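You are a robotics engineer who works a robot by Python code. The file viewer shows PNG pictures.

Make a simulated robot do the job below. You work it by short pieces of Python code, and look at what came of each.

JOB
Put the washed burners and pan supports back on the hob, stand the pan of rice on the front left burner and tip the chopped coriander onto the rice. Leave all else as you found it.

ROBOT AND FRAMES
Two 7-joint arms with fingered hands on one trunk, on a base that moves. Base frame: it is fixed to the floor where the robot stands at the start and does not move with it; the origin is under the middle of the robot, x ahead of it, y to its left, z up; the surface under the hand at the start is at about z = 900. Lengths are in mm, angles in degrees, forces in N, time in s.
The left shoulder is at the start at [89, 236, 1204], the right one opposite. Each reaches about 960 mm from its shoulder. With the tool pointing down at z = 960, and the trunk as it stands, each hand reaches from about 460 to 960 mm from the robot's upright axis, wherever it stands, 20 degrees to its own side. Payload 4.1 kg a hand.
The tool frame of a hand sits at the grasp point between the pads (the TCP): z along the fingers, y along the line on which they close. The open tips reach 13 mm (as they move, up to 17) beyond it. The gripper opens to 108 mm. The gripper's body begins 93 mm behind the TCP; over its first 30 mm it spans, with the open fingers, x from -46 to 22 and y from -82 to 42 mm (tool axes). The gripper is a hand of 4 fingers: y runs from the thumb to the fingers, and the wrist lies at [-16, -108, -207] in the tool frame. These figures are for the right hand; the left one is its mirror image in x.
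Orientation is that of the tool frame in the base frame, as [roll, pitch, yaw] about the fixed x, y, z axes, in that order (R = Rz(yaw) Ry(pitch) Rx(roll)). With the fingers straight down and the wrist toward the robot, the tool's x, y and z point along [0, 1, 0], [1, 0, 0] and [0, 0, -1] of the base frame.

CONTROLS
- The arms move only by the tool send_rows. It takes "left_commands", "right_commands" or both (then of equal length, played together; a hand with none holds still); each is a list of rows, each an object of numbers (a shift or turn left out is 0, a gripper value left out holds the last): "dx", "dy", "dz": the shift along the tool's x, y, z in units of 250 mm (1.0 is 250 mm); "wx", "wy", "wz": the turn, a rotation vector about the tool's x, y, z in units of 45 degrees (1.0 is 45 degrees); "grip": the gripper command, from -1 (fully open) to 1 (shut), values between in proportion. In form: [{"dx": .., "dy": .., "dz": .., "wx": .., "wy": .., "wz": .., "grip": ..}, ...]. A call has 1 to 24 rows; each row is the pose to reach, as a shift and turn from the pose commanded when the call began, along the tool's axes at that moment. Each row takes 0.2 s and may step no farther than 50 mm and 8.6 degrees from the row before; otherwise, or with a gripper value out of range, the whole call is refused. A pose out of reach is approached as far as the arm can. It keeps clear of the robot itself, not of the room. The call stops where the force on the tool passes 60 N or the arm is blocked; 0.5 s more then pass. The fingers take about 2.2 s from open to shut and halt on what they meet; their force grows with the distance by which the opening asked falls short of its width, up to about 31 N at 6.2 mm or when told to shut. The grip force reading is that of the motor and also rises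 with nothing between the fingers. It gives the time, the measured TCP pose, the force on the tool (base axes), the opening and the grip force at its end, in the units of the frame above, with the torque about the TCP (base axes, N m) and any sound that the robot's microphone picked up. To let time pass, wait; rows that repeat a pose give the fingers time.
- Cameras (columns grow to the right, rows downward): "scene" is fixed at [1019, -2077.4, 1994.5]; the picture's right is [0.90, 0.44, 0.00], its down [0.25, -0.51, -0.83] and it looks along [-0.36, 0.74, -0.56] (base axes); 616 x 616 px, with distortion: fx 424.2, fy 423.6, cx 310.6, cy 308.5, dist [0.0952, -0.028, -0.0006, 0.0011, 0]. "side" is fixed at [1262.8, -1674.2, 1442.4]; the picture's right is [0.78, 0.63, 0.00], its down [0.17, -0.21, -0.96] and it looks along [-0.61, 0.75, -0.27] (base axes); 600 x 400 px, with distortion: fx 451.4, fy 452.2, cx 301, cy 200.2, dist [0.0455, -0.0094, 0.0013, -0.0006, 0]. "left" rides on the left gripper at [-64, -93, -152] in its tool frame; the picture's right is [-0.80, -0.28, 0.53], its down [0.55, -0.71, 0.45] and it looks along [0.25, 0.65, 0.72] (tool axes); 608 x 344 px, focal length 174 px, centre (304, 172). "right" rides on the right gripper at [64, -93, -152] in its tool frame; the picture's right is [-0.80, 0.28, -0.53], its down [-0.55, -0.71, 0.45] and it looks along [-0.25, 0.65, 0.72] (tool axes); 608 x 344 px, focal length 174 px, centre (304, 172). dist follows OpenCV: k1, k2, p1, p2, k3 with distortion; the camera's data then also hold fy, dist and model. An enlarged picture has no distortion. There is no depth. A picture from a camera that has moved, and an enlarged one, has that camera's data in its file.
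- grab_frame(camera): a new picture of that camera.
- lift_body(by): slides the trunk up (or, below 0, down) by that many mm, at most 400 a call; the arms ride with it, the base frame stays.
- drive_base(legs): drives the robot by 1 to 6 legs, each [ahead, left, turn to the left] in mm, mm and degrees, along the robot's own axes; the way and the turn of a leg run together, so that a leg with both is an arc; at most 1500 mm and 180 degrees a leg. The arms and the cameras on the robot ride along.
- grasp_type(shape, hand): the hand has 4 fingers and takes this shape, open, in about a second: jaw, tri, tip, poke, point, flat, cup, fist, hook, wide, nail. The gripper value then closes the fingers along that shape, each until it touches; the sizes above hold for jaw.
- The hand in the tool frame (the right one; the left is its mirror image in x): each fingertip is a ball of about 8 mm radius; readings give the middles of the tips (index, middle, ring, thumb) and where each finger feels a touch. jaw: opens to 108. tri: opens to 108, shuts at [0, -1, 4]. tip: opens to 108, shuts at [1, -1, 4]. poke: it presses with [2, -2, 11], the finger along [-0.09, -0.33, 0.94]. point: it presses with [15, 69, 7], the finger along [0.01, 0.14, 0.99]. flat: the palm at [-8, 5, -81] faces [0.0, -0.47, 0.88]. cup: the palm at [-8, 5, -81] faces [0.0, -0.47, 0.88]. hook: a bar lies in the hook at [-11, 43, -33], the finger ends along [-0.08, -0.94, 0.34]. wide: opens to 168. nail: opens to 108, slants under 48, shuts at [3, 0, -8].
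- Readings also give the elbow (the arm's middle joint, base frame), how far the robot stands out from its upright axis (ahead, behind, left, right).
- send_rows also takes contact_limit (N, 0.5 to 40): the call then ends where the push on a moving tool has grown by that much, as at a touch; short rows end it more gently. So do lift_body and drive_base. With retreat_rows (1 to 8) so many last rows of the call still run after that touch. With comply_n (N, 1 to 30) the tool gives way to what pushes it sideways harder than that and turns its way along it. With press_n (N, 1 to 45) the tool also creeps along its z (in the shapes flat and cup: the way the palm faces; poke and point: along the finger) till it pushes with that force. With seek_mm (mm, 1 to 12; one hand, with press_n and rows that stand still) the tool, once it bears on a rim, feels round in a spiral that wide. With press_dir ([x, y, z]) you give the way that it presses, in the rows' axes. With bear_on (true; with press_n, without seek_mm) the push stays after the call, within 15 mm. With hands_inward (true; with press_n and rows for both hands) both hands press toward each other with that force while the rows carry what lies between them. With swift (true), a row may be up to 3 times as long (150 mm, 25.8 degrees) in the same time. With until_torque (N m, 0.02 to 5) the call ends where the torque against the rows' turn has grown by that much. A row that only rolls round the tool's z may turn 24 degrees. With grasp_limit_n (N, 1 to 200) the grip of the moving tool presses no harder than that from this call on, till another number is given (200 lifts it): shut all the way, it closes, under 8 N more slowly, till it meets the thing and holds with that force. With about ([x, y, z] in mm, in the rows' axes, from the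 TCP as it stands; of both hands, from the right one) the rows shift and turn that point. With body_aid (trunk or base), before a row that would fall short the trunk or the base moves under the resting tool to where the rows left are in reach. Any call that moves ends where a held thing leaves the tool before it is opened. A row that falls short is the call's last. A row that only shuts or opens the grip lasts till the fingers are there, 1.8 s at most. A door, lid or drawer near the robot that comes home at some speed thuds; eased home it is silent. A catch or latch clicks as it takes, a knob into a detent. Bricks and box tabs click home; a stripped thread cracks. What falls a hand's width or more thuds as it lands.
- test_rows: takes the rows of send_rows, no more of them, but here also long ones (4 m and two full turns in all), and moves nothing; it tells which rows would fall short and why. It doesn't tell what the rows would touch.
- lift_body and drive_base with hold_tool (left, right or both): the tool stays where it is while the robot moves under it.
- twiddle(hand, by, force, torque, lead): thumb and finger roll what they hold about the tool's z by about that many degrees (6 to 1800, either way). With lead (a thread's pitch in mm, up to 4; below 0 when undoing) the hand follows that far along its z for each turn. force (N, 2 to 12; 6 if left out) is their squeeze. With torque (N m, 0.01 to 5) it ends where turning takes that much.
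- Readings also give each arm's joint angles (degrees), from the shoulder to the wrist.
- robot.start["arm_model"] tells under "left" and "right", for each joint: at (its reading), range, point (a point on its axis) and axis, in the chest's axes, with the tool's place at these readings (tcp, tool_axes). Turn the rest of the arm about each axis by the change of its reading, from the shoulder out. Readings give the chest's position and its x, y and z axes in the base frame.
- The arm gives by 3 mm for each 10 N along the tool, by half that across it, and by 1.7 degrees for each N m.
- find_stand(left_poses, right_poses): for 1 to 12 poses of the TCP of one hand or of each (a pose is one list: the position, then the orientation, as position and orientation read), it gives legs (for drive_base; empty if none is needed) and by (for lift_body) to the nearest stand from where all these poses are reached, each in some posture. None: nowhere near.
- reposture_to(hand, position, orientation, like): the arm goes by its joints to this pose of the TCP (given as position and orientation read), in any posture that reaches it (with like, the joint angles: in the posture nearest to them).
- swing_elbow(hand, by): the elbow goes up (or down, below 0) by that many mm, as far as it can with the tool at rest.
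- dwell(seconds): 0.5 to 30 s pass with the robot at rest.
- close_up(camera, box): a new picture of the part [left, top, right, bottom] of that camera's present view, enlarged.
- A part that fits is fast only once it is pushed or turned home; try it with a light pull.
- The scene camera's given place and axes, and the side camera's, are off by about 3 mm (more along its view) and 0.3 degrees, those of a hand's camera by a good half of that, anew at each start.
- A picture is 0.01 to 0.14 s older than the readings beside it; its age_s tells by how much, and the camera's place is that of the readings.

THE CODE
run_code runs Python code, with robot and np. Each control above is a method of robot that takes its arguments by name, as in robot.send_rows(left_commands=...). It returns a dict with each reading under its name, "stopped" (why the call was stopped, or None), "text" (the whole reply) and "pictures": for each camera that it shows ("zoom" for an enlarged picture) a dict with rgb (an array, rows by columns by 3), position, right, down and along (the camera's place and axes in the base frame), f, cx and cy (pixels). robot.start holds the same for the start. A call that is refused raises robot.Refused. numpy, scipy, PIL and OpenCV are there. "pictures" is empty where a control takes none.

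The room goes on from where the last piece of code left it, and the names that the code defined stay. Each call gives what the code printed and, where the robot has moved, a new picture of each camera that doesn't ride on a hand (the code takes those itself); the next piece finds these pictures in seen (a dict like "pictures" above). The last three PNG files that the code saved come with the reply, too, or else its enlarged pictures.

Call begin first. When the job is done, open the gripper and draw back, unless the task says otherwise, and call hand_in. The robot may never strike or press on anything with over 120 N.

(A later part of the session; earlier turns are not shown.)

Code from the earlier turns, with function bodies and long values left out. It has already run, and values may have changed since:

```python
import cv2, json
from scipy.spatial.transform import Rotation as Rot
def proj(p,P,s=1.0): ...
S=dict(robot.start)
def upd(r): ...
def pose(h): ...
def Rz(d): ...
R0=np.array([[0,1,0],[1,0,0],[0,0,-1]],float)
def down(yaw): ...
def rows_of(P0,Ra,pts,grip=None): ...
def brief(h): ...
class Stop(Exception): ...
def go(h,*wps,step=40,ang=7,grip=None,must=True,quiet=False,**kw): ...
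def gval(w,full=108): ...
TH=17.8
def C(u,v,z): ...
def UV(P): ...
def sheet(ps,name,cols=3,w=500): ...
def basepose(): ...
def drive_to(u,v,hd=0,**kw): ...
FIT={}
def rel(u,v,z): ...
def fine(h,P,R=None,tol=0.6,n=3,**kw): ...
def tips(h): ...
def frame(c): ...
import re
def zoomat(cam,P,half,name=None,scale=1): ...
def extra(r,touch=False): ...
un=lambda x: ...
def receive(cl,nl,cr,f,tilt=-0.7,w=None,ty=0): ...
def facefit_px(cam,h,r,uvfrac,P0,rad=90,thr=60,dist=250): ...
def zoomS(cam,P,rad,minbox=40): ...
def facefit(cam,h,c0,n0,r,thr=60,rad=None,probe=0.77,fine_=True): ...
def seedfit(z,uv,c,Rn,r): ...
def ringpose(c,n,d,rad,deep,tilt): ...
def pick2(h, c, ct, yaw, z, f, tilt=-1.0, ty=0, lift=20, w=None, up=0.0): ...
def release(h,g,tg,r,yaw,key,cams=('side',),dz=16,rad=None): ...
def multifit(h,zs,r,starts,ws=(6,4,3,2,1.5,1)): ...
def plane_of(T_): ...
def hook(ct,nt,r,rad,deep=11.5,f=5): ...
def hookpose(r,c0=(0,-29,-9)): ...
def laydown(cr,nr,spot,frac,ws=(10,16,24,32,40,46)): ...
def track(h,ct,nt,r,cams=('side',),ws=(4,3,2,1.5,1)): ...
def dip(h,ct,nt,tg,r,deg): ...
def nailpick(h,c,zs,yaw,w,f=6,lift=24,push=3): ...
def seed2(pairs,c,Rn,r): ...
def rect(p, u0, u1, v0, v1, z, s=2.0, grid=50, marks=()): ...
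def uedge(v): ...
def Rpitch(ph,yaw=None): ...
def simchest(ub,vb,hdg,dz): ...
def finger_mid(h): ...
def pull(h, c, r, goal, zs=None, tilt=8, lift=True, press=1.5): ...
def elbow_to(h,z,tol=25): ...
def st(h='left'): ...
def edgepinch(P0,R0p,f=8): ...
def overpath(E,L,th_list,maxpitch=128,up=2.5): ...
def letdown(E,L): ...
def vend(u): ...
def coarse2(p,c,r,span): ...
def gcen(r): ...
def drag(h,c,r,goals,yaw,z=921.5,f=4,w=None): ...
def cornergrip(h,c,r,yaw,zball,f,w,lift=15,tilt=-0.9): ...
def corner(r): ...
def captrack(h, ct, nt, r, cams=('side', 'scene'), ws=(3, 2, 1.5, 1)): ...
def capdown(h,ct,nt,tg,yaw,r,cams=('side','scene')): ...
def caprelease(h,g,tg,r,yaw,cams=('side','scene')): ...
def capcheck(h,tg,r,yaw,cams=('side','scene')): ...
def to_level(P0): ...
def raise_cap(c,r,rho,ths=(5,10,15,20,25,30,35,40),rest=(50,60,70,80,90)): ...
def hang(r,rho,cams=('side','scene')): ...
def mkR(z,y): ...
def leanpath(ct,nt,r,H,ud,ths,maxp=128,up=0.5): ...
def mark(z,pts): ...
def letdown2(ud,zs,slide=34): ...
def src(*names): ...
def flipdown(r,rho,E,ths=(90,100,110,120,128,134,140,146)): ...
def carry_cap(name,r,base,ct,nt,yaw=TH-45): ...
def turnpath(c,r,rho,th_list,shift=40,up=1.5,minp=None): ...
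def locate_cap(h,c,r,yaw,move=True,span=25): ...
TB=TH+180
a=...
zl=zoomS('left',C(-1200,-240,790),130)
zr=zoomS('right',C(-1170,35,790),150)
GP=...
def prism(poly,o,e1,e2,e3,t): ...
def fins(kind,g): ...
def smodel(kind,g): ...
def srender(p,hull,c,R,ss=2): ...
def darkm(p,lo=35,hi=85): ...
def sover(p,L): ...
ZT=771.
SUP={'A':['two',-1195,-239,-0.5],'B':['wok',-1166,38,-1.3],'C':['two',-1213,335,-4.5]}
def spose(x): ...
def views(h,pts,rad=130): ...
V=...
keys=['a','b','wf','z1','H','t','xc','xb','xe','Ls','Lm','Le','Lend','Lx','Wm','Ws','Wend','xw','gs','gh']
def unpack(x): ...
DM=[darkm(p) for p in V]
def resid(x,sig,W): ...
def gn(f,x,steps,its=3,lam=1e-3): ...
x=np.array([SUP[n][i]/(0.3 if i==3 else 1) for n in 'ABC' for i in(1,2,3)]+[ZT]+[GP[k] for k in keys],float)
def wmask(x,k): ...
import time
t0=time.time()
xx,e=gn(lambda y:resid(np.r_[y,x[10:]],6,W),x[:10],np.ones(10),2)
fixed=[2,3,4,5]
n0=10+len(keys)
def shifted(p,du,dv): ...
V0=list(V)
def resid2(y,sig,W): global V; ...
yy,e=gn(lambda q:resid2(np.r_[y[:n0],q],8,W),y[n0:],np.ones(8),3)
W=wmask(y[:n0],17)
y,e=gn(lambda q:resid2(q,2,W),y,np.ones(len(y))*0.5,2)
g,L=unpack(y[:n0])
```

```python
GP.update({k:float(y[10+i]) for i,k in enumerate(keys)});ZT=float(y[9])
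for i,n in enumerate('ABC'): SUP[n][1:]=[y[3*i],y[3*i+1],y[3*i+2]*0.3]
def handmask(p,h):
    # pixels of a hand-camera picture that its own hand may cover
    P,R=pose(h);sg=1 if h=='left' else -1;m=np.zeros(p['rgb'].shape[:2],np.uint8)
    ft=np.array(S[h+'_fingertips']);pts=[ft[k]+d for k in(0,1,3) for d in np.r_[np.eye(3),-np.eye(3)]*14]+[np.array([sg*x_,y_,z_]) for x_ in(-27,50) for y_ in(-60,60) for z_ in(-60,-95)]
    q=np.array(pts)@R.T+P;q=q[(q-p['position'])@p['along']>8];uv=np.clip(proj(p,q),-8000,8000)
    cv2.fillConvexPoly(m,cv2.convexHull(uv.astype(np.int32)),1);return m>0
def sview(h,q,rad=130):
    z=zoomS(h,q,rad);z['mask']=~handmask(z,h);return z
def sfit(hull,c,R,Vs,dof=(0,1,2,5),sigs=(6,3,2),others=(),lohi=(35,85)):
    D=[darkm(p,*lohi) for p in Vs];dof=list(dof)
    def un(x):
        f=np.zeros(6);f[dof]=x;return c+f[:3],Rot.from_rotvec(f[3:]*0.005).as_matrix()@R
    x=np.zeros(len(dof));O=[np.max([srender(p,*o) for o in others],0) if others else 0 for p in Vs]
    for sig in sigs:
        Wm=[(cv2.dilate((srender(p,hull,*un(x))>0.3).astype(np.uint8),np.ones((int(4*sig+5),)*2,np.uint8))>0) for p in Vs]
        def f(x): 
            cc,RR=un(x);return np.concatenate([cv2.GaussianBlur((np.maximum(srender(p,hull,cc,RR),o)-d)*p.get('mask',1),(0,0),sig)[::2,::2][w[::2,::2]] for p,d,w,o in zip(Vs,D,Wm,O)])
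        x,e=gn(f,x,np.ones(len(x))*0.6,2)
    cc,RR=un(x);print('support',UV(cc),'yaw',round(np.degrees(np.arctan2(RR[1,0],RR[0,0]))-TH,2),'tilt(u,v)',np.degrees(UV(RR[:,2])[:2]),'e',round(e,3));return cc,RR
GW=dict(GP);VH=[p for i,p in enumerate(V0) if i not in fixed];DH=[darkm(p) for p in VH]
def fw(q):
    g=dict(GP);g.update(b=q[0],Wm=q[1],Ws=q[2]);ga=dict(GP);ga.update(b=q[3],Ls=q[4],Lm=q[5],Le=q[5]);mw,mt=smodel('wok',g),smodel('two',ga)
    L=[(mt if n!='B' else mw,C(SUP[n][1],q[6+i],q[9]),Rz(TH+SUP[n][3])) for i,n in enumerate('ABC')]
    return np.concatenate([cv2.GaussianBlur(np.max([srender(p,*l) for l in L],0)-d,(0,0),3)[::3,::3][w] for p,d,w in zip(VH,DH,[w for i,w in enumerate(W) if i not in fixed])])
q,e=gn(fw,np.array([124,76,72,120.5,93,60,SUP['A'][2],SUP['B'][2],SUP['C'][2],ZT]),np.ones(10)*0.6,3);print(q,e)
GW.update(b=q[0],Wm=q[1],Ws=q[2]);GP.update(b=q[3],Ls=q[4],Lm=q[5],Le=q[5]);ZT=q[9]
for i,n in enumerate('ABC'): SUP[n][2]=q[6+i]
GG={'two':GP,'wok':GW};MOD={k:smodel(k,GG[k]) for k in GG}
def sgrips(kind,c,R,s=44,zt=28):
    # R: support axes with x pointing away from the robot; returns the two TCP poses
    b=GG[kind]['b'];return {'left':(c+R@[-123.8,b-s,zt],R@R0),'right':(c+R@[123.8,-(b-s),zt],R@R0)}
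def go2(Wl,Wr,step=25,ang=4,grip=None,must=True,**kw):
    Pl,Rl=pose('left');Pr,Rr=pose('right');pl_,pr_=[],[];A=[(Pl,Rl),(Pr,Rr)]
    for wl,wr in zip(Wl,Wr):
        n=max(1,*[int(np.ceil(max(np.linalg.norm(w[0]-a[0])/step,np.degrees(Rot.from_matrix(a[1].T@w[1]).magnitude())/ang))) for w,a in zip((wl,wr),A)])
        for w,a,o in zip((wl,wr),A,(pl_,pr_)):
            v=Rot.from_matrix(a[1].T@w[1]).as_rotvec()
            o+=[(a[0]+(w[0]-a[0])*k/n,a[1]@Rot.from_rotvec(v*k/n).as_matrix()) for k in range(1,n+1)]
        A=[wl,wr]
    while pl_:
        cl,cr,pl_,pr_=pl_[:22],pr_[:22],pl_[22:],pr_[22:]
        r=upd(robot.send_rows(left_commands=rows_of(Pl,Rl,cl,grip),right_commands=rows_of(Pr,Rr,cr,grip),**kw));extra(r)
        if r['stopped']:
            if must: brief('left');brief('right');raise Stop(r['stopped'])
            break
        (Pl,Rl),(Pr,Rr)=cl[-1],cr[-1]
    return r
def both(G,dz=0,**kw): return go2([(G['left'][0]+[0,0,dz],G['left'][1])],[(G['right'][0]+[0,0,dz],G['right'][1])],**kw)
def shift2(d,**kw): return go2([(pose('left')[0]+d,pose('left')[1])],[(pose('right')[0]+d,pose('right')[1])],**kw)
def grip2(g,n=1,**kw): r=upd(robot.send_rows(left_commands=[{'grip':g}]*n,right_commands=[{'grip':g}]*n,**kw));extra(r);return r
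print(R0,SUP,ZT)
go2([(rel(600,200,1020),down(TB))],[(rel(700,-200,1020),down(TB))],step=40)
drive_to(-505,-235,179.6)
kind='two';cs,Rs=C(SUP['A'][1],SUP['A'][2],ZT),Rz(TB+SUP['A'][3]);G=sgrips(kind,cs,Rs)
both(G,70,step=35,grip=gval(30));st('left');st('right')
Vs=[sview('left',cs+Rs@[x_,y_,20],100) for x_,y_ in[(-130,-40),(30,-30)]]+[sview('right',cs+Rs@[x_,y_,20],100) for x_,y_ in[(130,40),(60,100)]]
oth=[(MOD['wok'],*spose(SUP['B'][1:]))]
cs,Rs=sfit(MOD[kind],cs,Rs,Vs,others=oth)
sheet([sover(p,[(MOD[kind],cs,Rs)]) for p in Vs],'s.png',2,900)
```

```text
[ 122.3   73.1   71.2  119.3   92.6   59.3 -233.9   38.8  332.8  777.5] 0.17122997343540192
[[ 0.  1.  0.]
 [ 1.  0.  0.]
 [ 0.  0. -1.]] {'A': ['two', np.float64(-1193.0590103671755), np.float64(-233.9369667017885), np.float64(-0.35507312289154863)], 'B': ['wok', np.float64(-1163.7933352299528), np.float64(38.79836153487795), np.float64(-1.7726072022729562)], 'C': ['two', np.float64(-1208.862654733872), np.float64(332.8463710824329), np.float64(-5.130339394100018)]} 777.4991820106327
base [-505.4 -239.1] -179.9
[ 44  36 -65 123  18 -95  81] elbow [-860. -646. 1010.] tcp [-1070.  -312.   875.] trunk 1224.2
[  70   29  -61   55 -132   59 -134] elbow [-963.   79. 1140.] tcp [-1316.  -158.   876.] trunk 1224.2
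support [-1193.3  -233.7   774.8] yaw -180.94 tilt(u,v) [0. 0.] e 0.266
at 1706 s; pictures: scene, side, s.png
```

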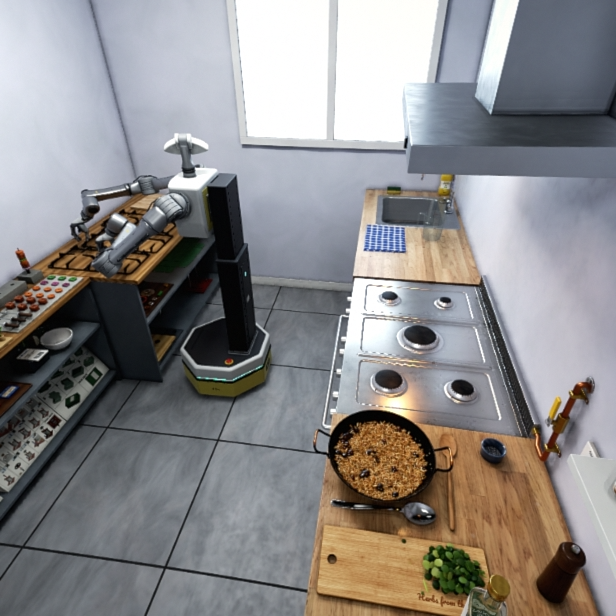

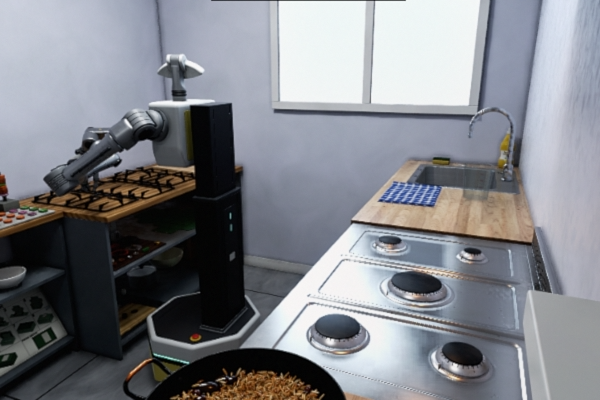

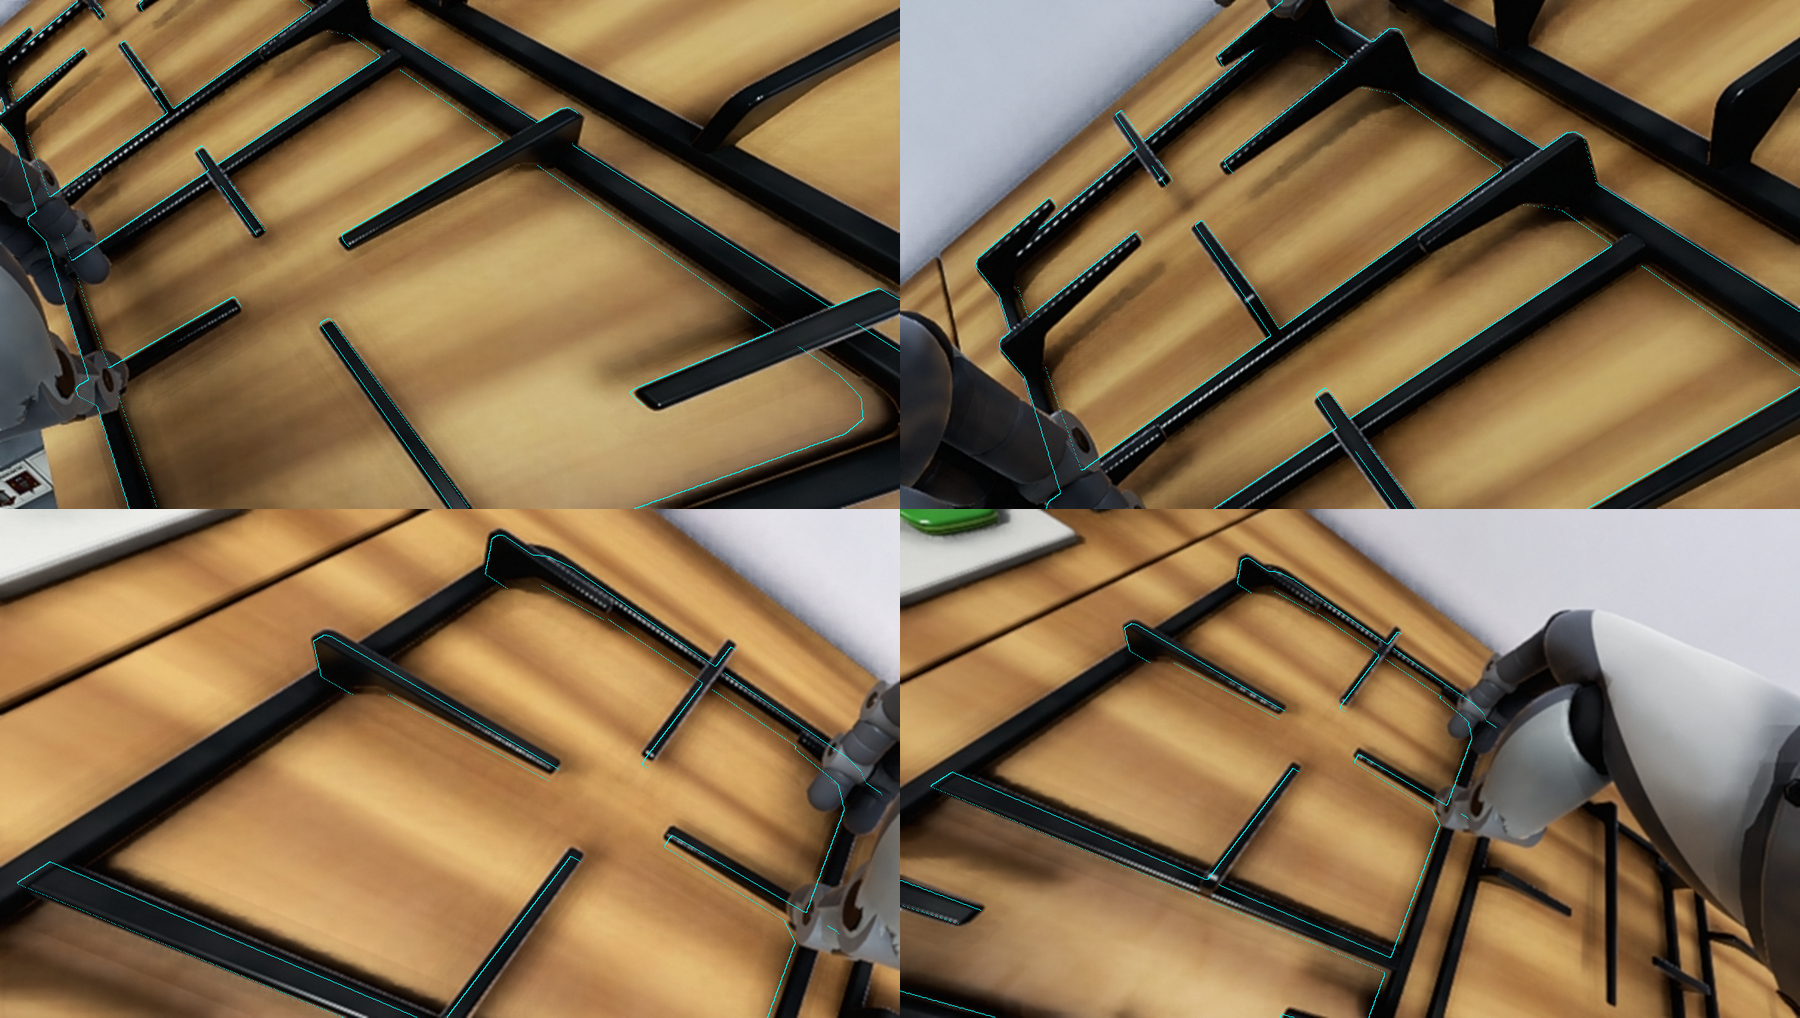

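```python
_sm=smodel
def smodel(kind,g):
    out=[]
    for h_ in _sm(kind,g):
        n=len(h_)//2
        if len(h_)==16 and np.linalg.norm(h_[0]-h_[8])>100:
            A,B=h_[:8],h_[8:];out+=[np.r_[A+(B-A)*k/8,A+(B-A)*(k+1)/8] for k in range(8)]
        else: out.append(h_)
    return out
MOD={k:smodel(k,GG[k]) for k in GG}
elbow_to('left',1080)
def tpts(r,h):
    l=[l for l in r['text'].split('\n') if l.startswith(h+'_touch')]
    if not l: return [None]*4
    t=eval(re.sub(r'(?<=[\[ ])-(?=[,\]])','None',l[0].split(':',1)[1].strip()));P,R=pose(h)
    return [None if a is None else P+R@np.array(a,float) for a in t]
G=sgrips(kind,cs,Rs)
for h in('left','right'):
    P,R=G[h];th=np.array(S[h+'_fingertips'][3]);Q=P-R@[th[0],th[1],0]
    go(h,(np.r_[Q[:2],842],R),step=15);fine(h,np.r_[Q[:2],836],R,tol=0.8,n=2)
    r_=go(h,(np.r_[Q[:2],820],R),step=1.5,contact_limit=2,must=False)
    t=tpts(r_,h);print(h,'thumb centre',UV(tips(h)[3]),'touch',[None if a is None else UV(a) for a in t],S[h+'_contact_force'])
    go(h,(np.r_[Q[:2],845],R),(np.r_[P[:2],845],R),step=12)
st('left');st('right')
```

```text
> stopped in row 6 (left hand): the force on the tool changed by as much as was asked; the commanded pose now lies on the row's line, as far along as the tool got
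left thumb centre [-1068.8  -309.8   828.2] touch [None, None, None, None] [-0.2, 0.0, -0.4]
  > stopped in row 8 (right hand): the force on the tool changed by as much as was asked; the commanded pose now lies on the row's line, as far along as the tool got
right thumb centre [-1314.7  -156.    827.7] touch [None, None, None, array([-1314.4,  -155.7,   819.4])] [0.1, -0.2, 0.7]
[ 51  40 -78 122  19 -87  92] elbow [-878. -660. 1050.] tcp [-1070.  -311.   844.] trunk 1223.2
[  68   27  -63   52 -133   56 -134] elbow [-960.   73. 1128.] tcp [-1317.  -154.   844.] trunk 1223.2
at 1719 s; pictures: scene, side
```

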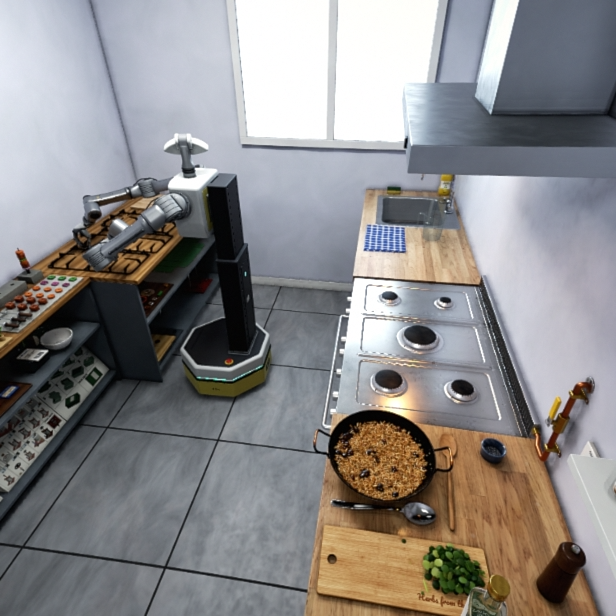

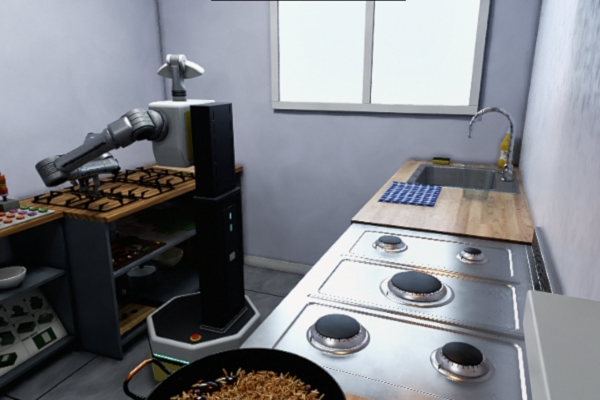

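```python
ZT=778.5;cs[2]=ZT
def fine2(G,dz=0,n=2,tol=0.8):
    for i in range(n):
        if max(np.linalg.norm(pose(h)[0]-G[h][0]-[0,0,dz]) for h in G)<tol: break
        both(G,dz)
def sgrab(G):
    both(G,18,step=10);fine2(G,18)
    r_=both(G,0,step=3,contact_limit=3,must=False)
    if r_['stopped']: raise Stop('touch')
    fine2(G,0,1)
    grip2(gval(12),2,grasp_limit_n=8)
    for f in(8,8,20,200,200): r_=grip2(1,1,grasp_limit_n=f)
    for h in G:
        brief(h);print('  tips',[UV(t) for t in tips(h)[[0,1,3]]],'\n  touch',[None if a is None else UV(a) for a in tpts(r_,h)])
G=sgrips(kind,cs,Rs,zt=30)
sgrab(G)
sheet([zoomS('left',G['left'][0],55),zoomS('right',G['right'][0],55),zoomat('side',G['left'][0],60),zoomat('side',G['right'][0],60)],'s.png',2,800)
```

```text
left P [-925.2 -623.8  806.7] O [-179.6    0.5  -73. ] F [  0.4  -0.3 -10.1] T [0.07, -0.05, -0.08] w 0.0 gf 30.8 q [ 48  39 -79 118  15 -83  92]
  tips [array([-1076.2,  -302.6,   802.7]), array([-1074.4,  -321.6,   803.3]), array([-1067.3,  -309.3,   805.1])] 
  touch [array([-1076.4,  -303.6,   811. ]), array([-1077. ,  -321.3,   810.7]), None, array([-1071.5,  -308.5,   811.1])]
right P [-1205.7  -552.5   805. ] O [-179.7   -0.1  -73.2] F [ -0.5   0.3 -10.2] T [0.0, -0.09, 0.03] w 0.1 gf 31.3 q [  66   25  -64   49 -134   52 -134]
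  tips [array([-1322.8,  -166. ,   800.3]), array([-1322.3,  -148.7,   802.3]), array([-1315.2,  -159.2,   804.6])] 
  touch [array([-1323.7,  -165.6,   809.5]), array([-1323.5,  -147.9,   807.5]), None, array([-1317.2,  -158.7,   808.4])]
at 1729 s; pictures: scene, side, s.png
```

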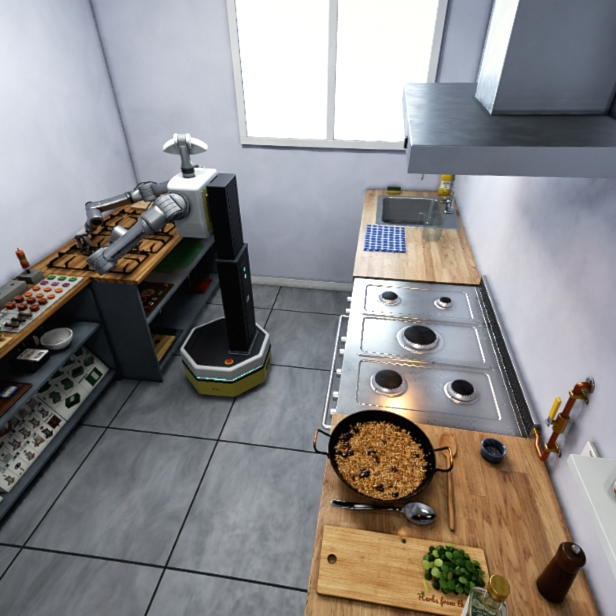

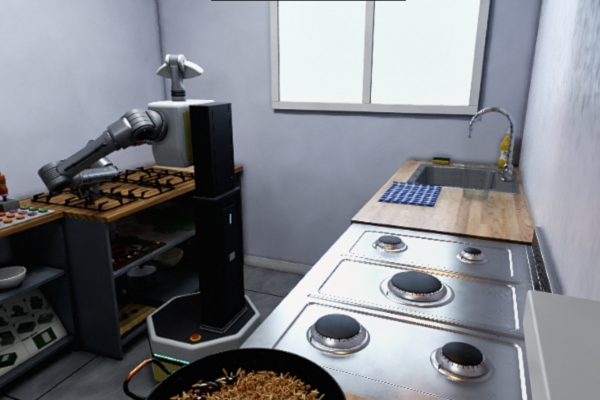

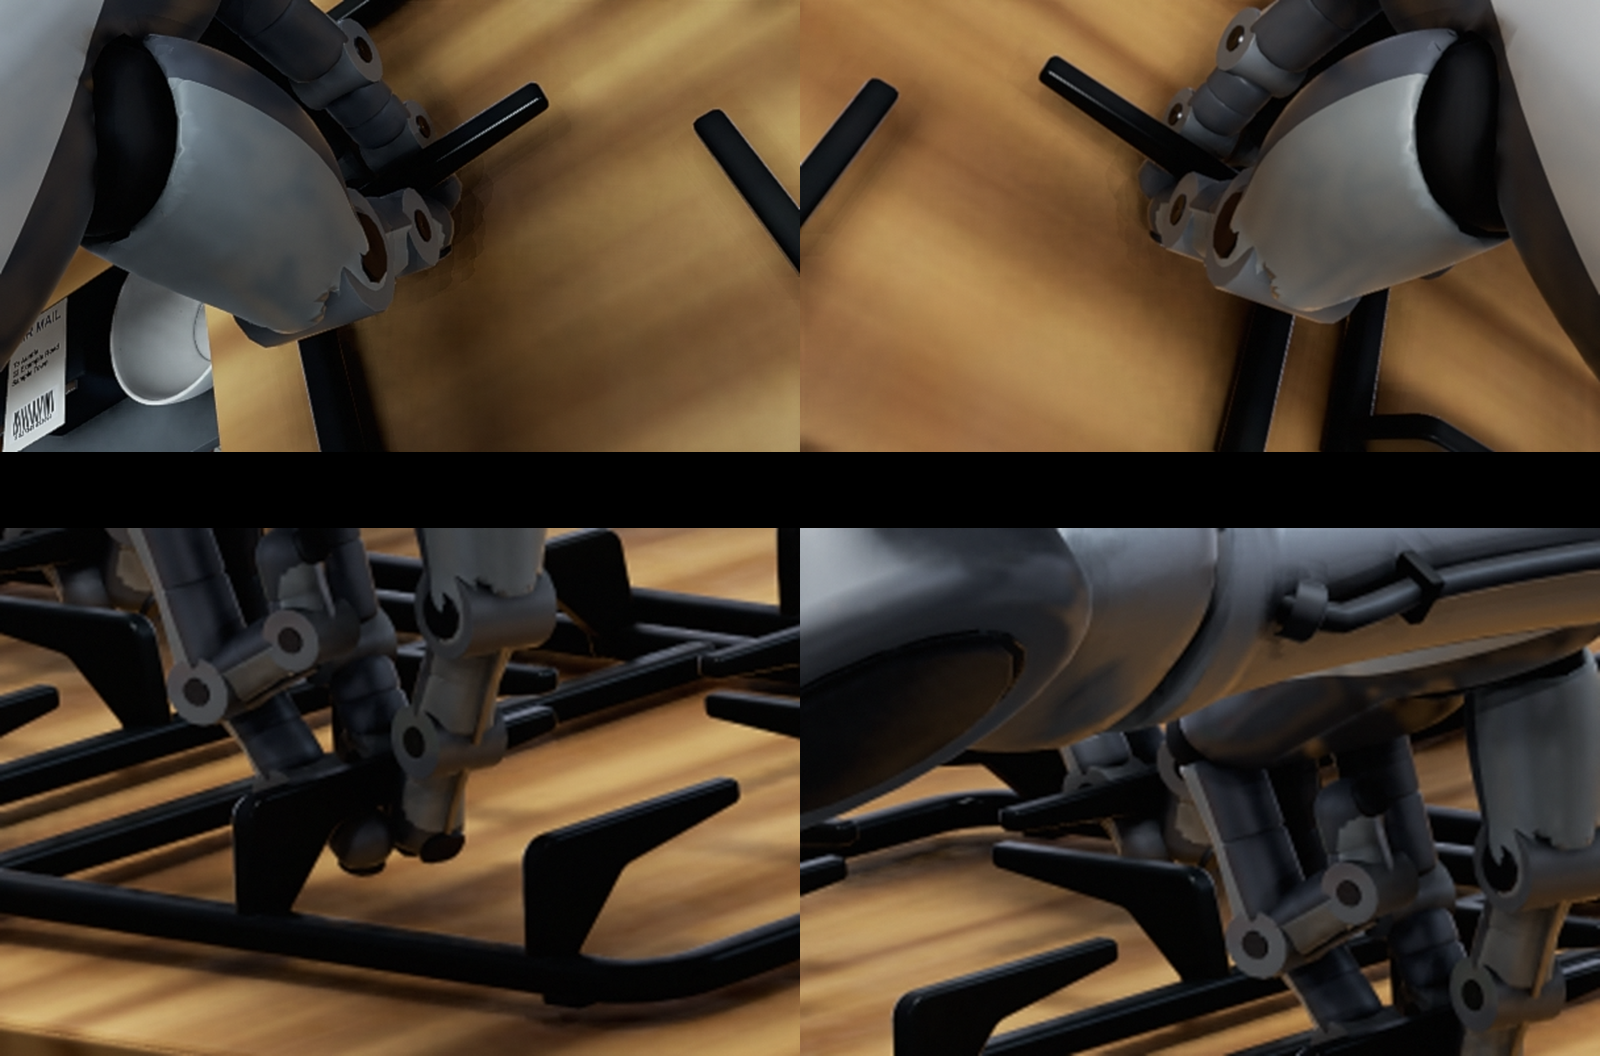

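```python
def hframe():
    # a frame that rides with the two hands
    Pl,Rl=pose('left');Pr,Rr=pose('right');d=Pr-Pl;a=np.arctan2(d[1],d[0]);return (Pl+Pr)/2,Rz(np.degrees(a))
def toH(c,R): o,Rh=hframe();return Rh.T@(c-o),Rh.T@R
def fromH(ch,Rh_): o,Rh=hframe();return o+Rh@ch,Rh@Rh_
HS=toH(cs+[0,0,1],Rs)
shift2(np.array([0,0,70.]),step=7)
for h in G: brief(h)
def strack(kind,extra_views=(),dof=(0,1,2,3,4,5),**kw):
    c,R=fromH(*HS)
    Vs=[sview('left',c+R@[x_,y_,20],r_) for x_,y_,r_ in[(-100,-60,90),(60,-40,110)]]+[sview('right',c+R@[x_,y_,20],r_) for x_,y_,r_ in[(160,60,90),(190,0,70)]]+list(extra_views)
    c,R=sfit(MOD[kind],c,R,Vs,dof=dof,**kw);return c,R,[sover(p,[(MOD[kind],c,R)]) for p in Vs]
c_,R_,ims=strack(kind)
print('expected',UV(fromH(*HS)[0]))
sheet(ims+[zoomat('side',c_,170),zoomat('scene',c_,280)],'s.png',3,640)
```

```text
left P [-925.3 -622.3  880.2] O [-179.7    0.5  -72.8] F [ -0.2   0.5 -12.4] T [0.04, -0.02, 0.02] w 0.0 gf 30.4 q [ 53  41 -75 125  23 -90  91]
right P [-1206.9  -550.1   878.6] O [-179.9   -0.2  -73.3] F [  1.4   0.3 -12.4] T [-0.02, -0.06, -0.04] w 0.1 gf 31.5 q [  71   30  -63   57 -131   59 -132]
support [-1197.2  -234.5   855.3] yaw -180.36 tilt(u,v) [1.6 1.8] e 0.267
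expected [-1193.3  -231.6   853. ]
at 1732 s; pictures: scene, side, s.png
```

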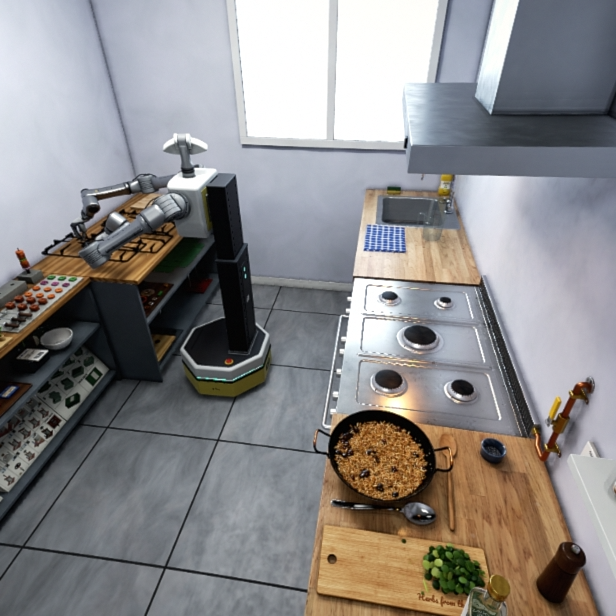

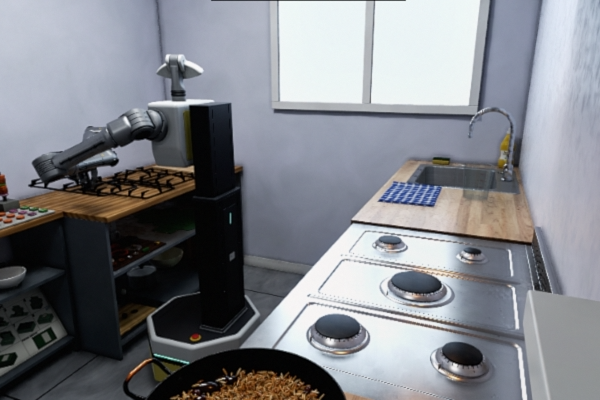

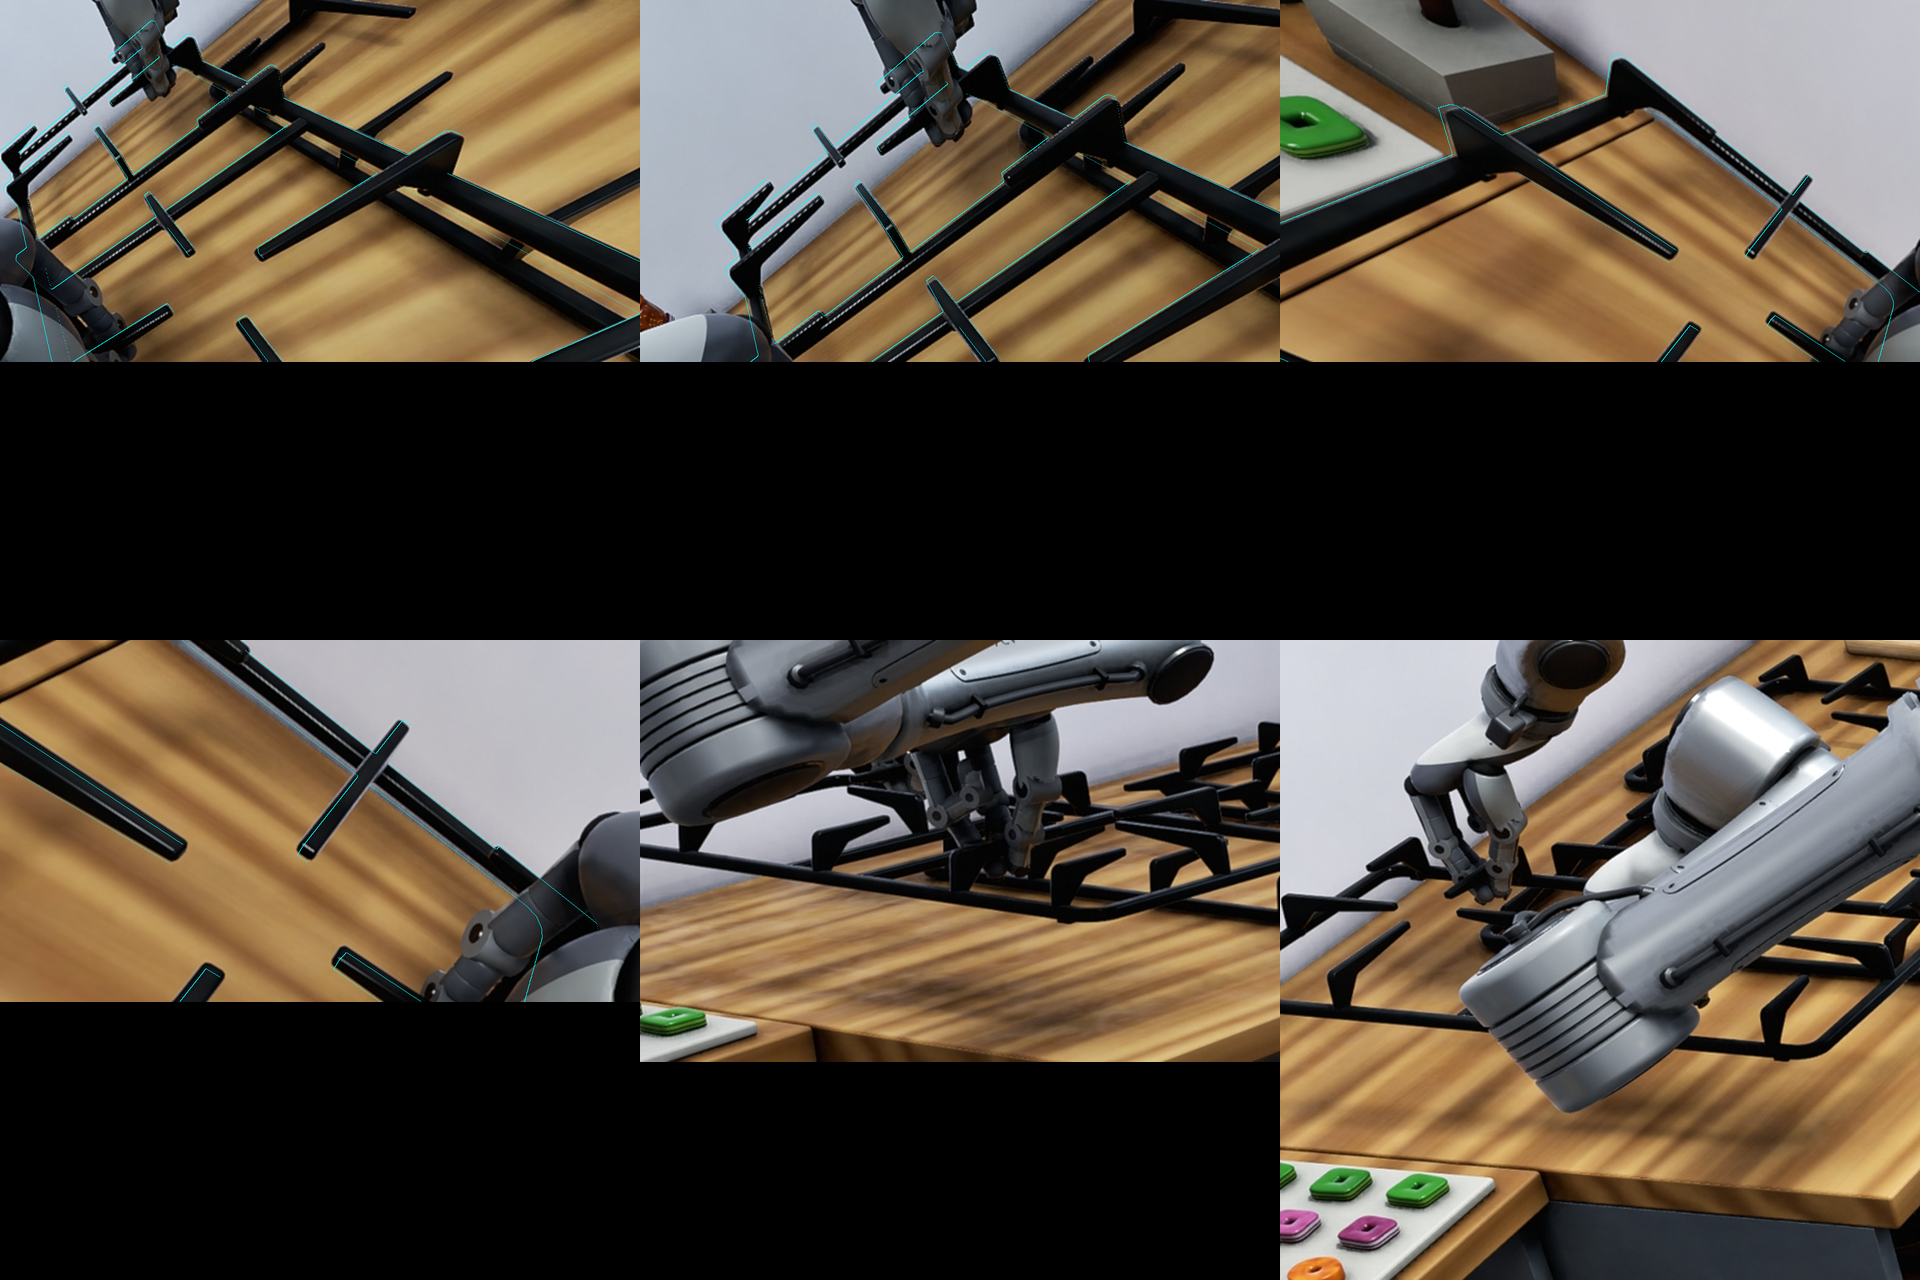

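```python
HS=toH(c_,R_)
def F2(n=1):
    r=upd(robot.dwell(seconds=0.5*n));print('F',[np.round(UV(np.array(S[h+'_contact_force'])),1) for h in('left','right')],[S[h+'_grip_width'] for h in('left','right')],'z',[S[h+'_position'][2] for h in('left','right')]);return r
r_=upd(robot.lift_body(by=140));extra(r_)
r_=upd(robot.drive_base(legs=[[-175,0,0],[0,0,-90]]));extra(r_);F2();B,hd=basepose();print(UV(B),hd-TH)
c,R=fromH(*HS);print(UV(c))
sheet([sover(p,[(MOD[kind],c,R)]) for p in(frame('left'),frame('right'))],'s.png',2,900)
```

```text
F [array([  0.3,   2. , -13.7]), array([ -1. ,  -2.6, -13.8])] [0.0, 0.1] z [1020.6, 1019.2]
[-330.5 -237.2    0. ] 89.94096070196164
[-327.   451.9  995.8]
at 1741 s; pictures: scene, side, s.png
```

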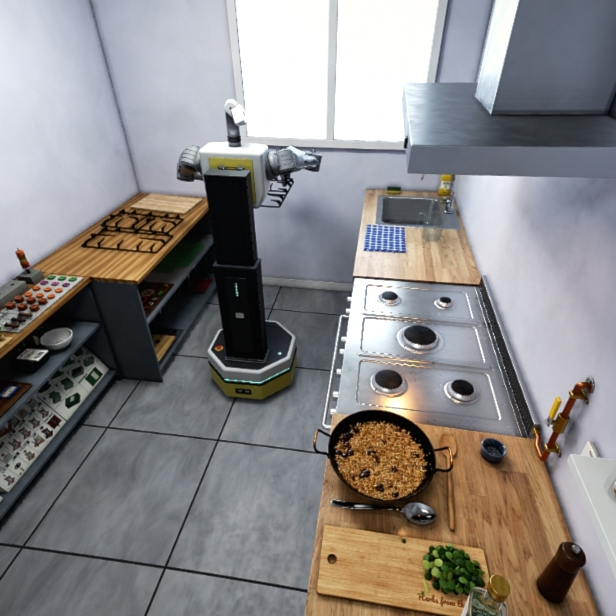

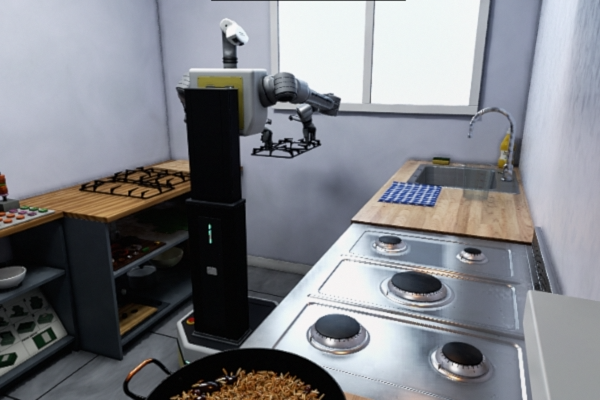

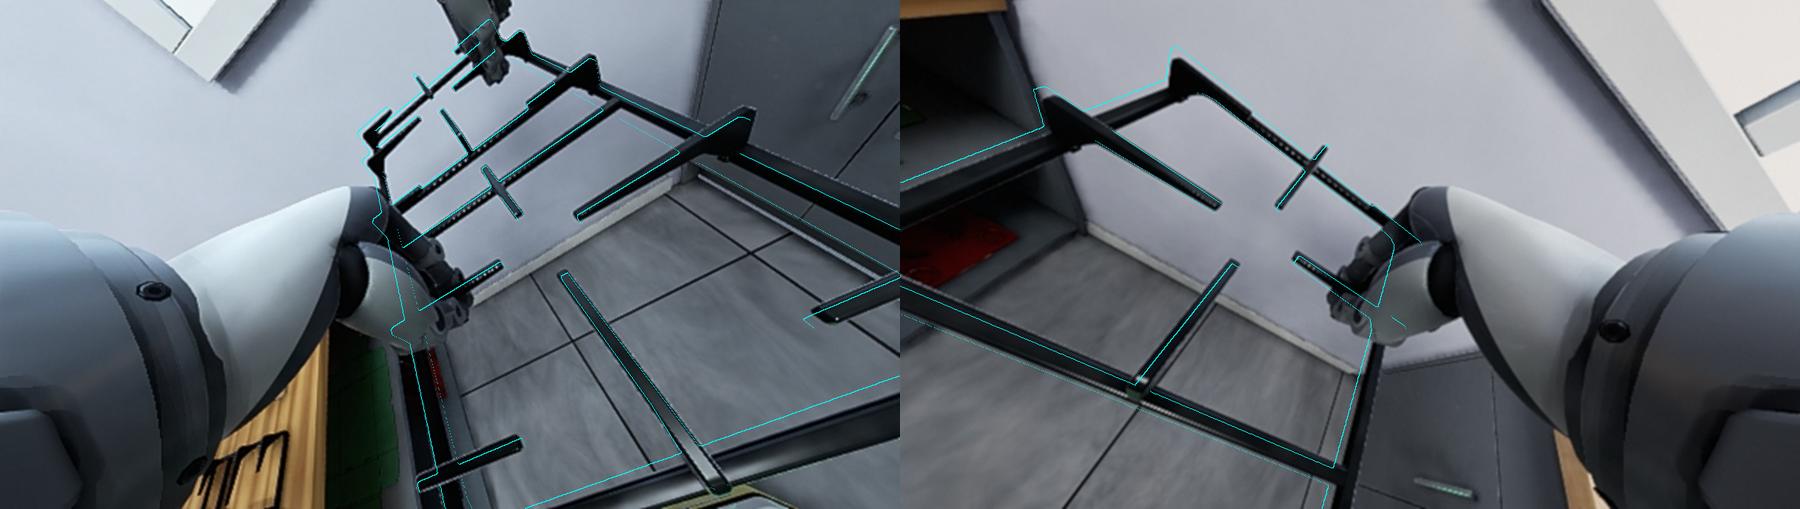

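```python
print({k:UV(np.array(v[:3])) for k,v in FIT.items()})
r_=upd(robot.drive_base(legs=[[-350,0,0],[0,0,-91]]));extra(r_);F2()
drive_to(-110,-585,-1);F2()
c,R=fromH(*HS);print(UV(c));st('left');st('right')
ev=[zoomat('side',c,170),zoomat('scene',c,280)]
sheet([sover(p,[(MOD[kind],c,R)]) for p in ev+[frame('left'),frame('right')]],'s.png',2,900)
```

```text
{'crownL': array([ 520.8, -334. ,  930.8]), 'crownW': array([ 809.3, -329.2,  933.1]), 'crownMB': array([ 734. , -177.9,  933.4]), 'crownS': array([718.6, -70.9, 933.1]), 'FL': array([ 467.2, -594.9,  904.6]), 'BL': array([ 714.9, -599.5,  903.4]), 'CC': array([ 586.7, -875.5,  902. ]), 'FR': array([  458.2, -1150.5,   902.7]), 'BR': array([  706.4, -1155.8,   902.7]), 'topFR': array([  458.2, -1149.6,   918.4]), 'topCC': array([ 586.3, -875.9,  919.4]), 'topFL': array([ 467. , -595.4,  918.7]), 'topBR': array([  707.8, -1156.7,   919.7]), 'topBL': array([ 715.5, -598.8,  919. ])}
F [array([  1.2,  -0.6, -13.3]), array([ -1.8,  -0.3, -12.7])] [0.0, 0.1] z [1020.7, 1017.8]
base [-114.8 -585.4] -1.0
F [array([  1.7,  -0.6, -12.5]), array([ -1. ,   0.7, -12.8])] [0.0, 0.1] z [1020.7, 1019.8]
[ 576.4 -603.5  996.1]
[ 53  42 -75 126  24 -90  92] elbow [ 275. -170. 1213.] tcp [ 453. -526. 1021.] trunk 1362.8
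[  70   30  -62   58 -131   59 -134] elbow [ 335. -921. 1286.] tcp [ 694. -686. 1020.] trunk 1362.8
at 1752 s; pictures: scene, side, s.png
```

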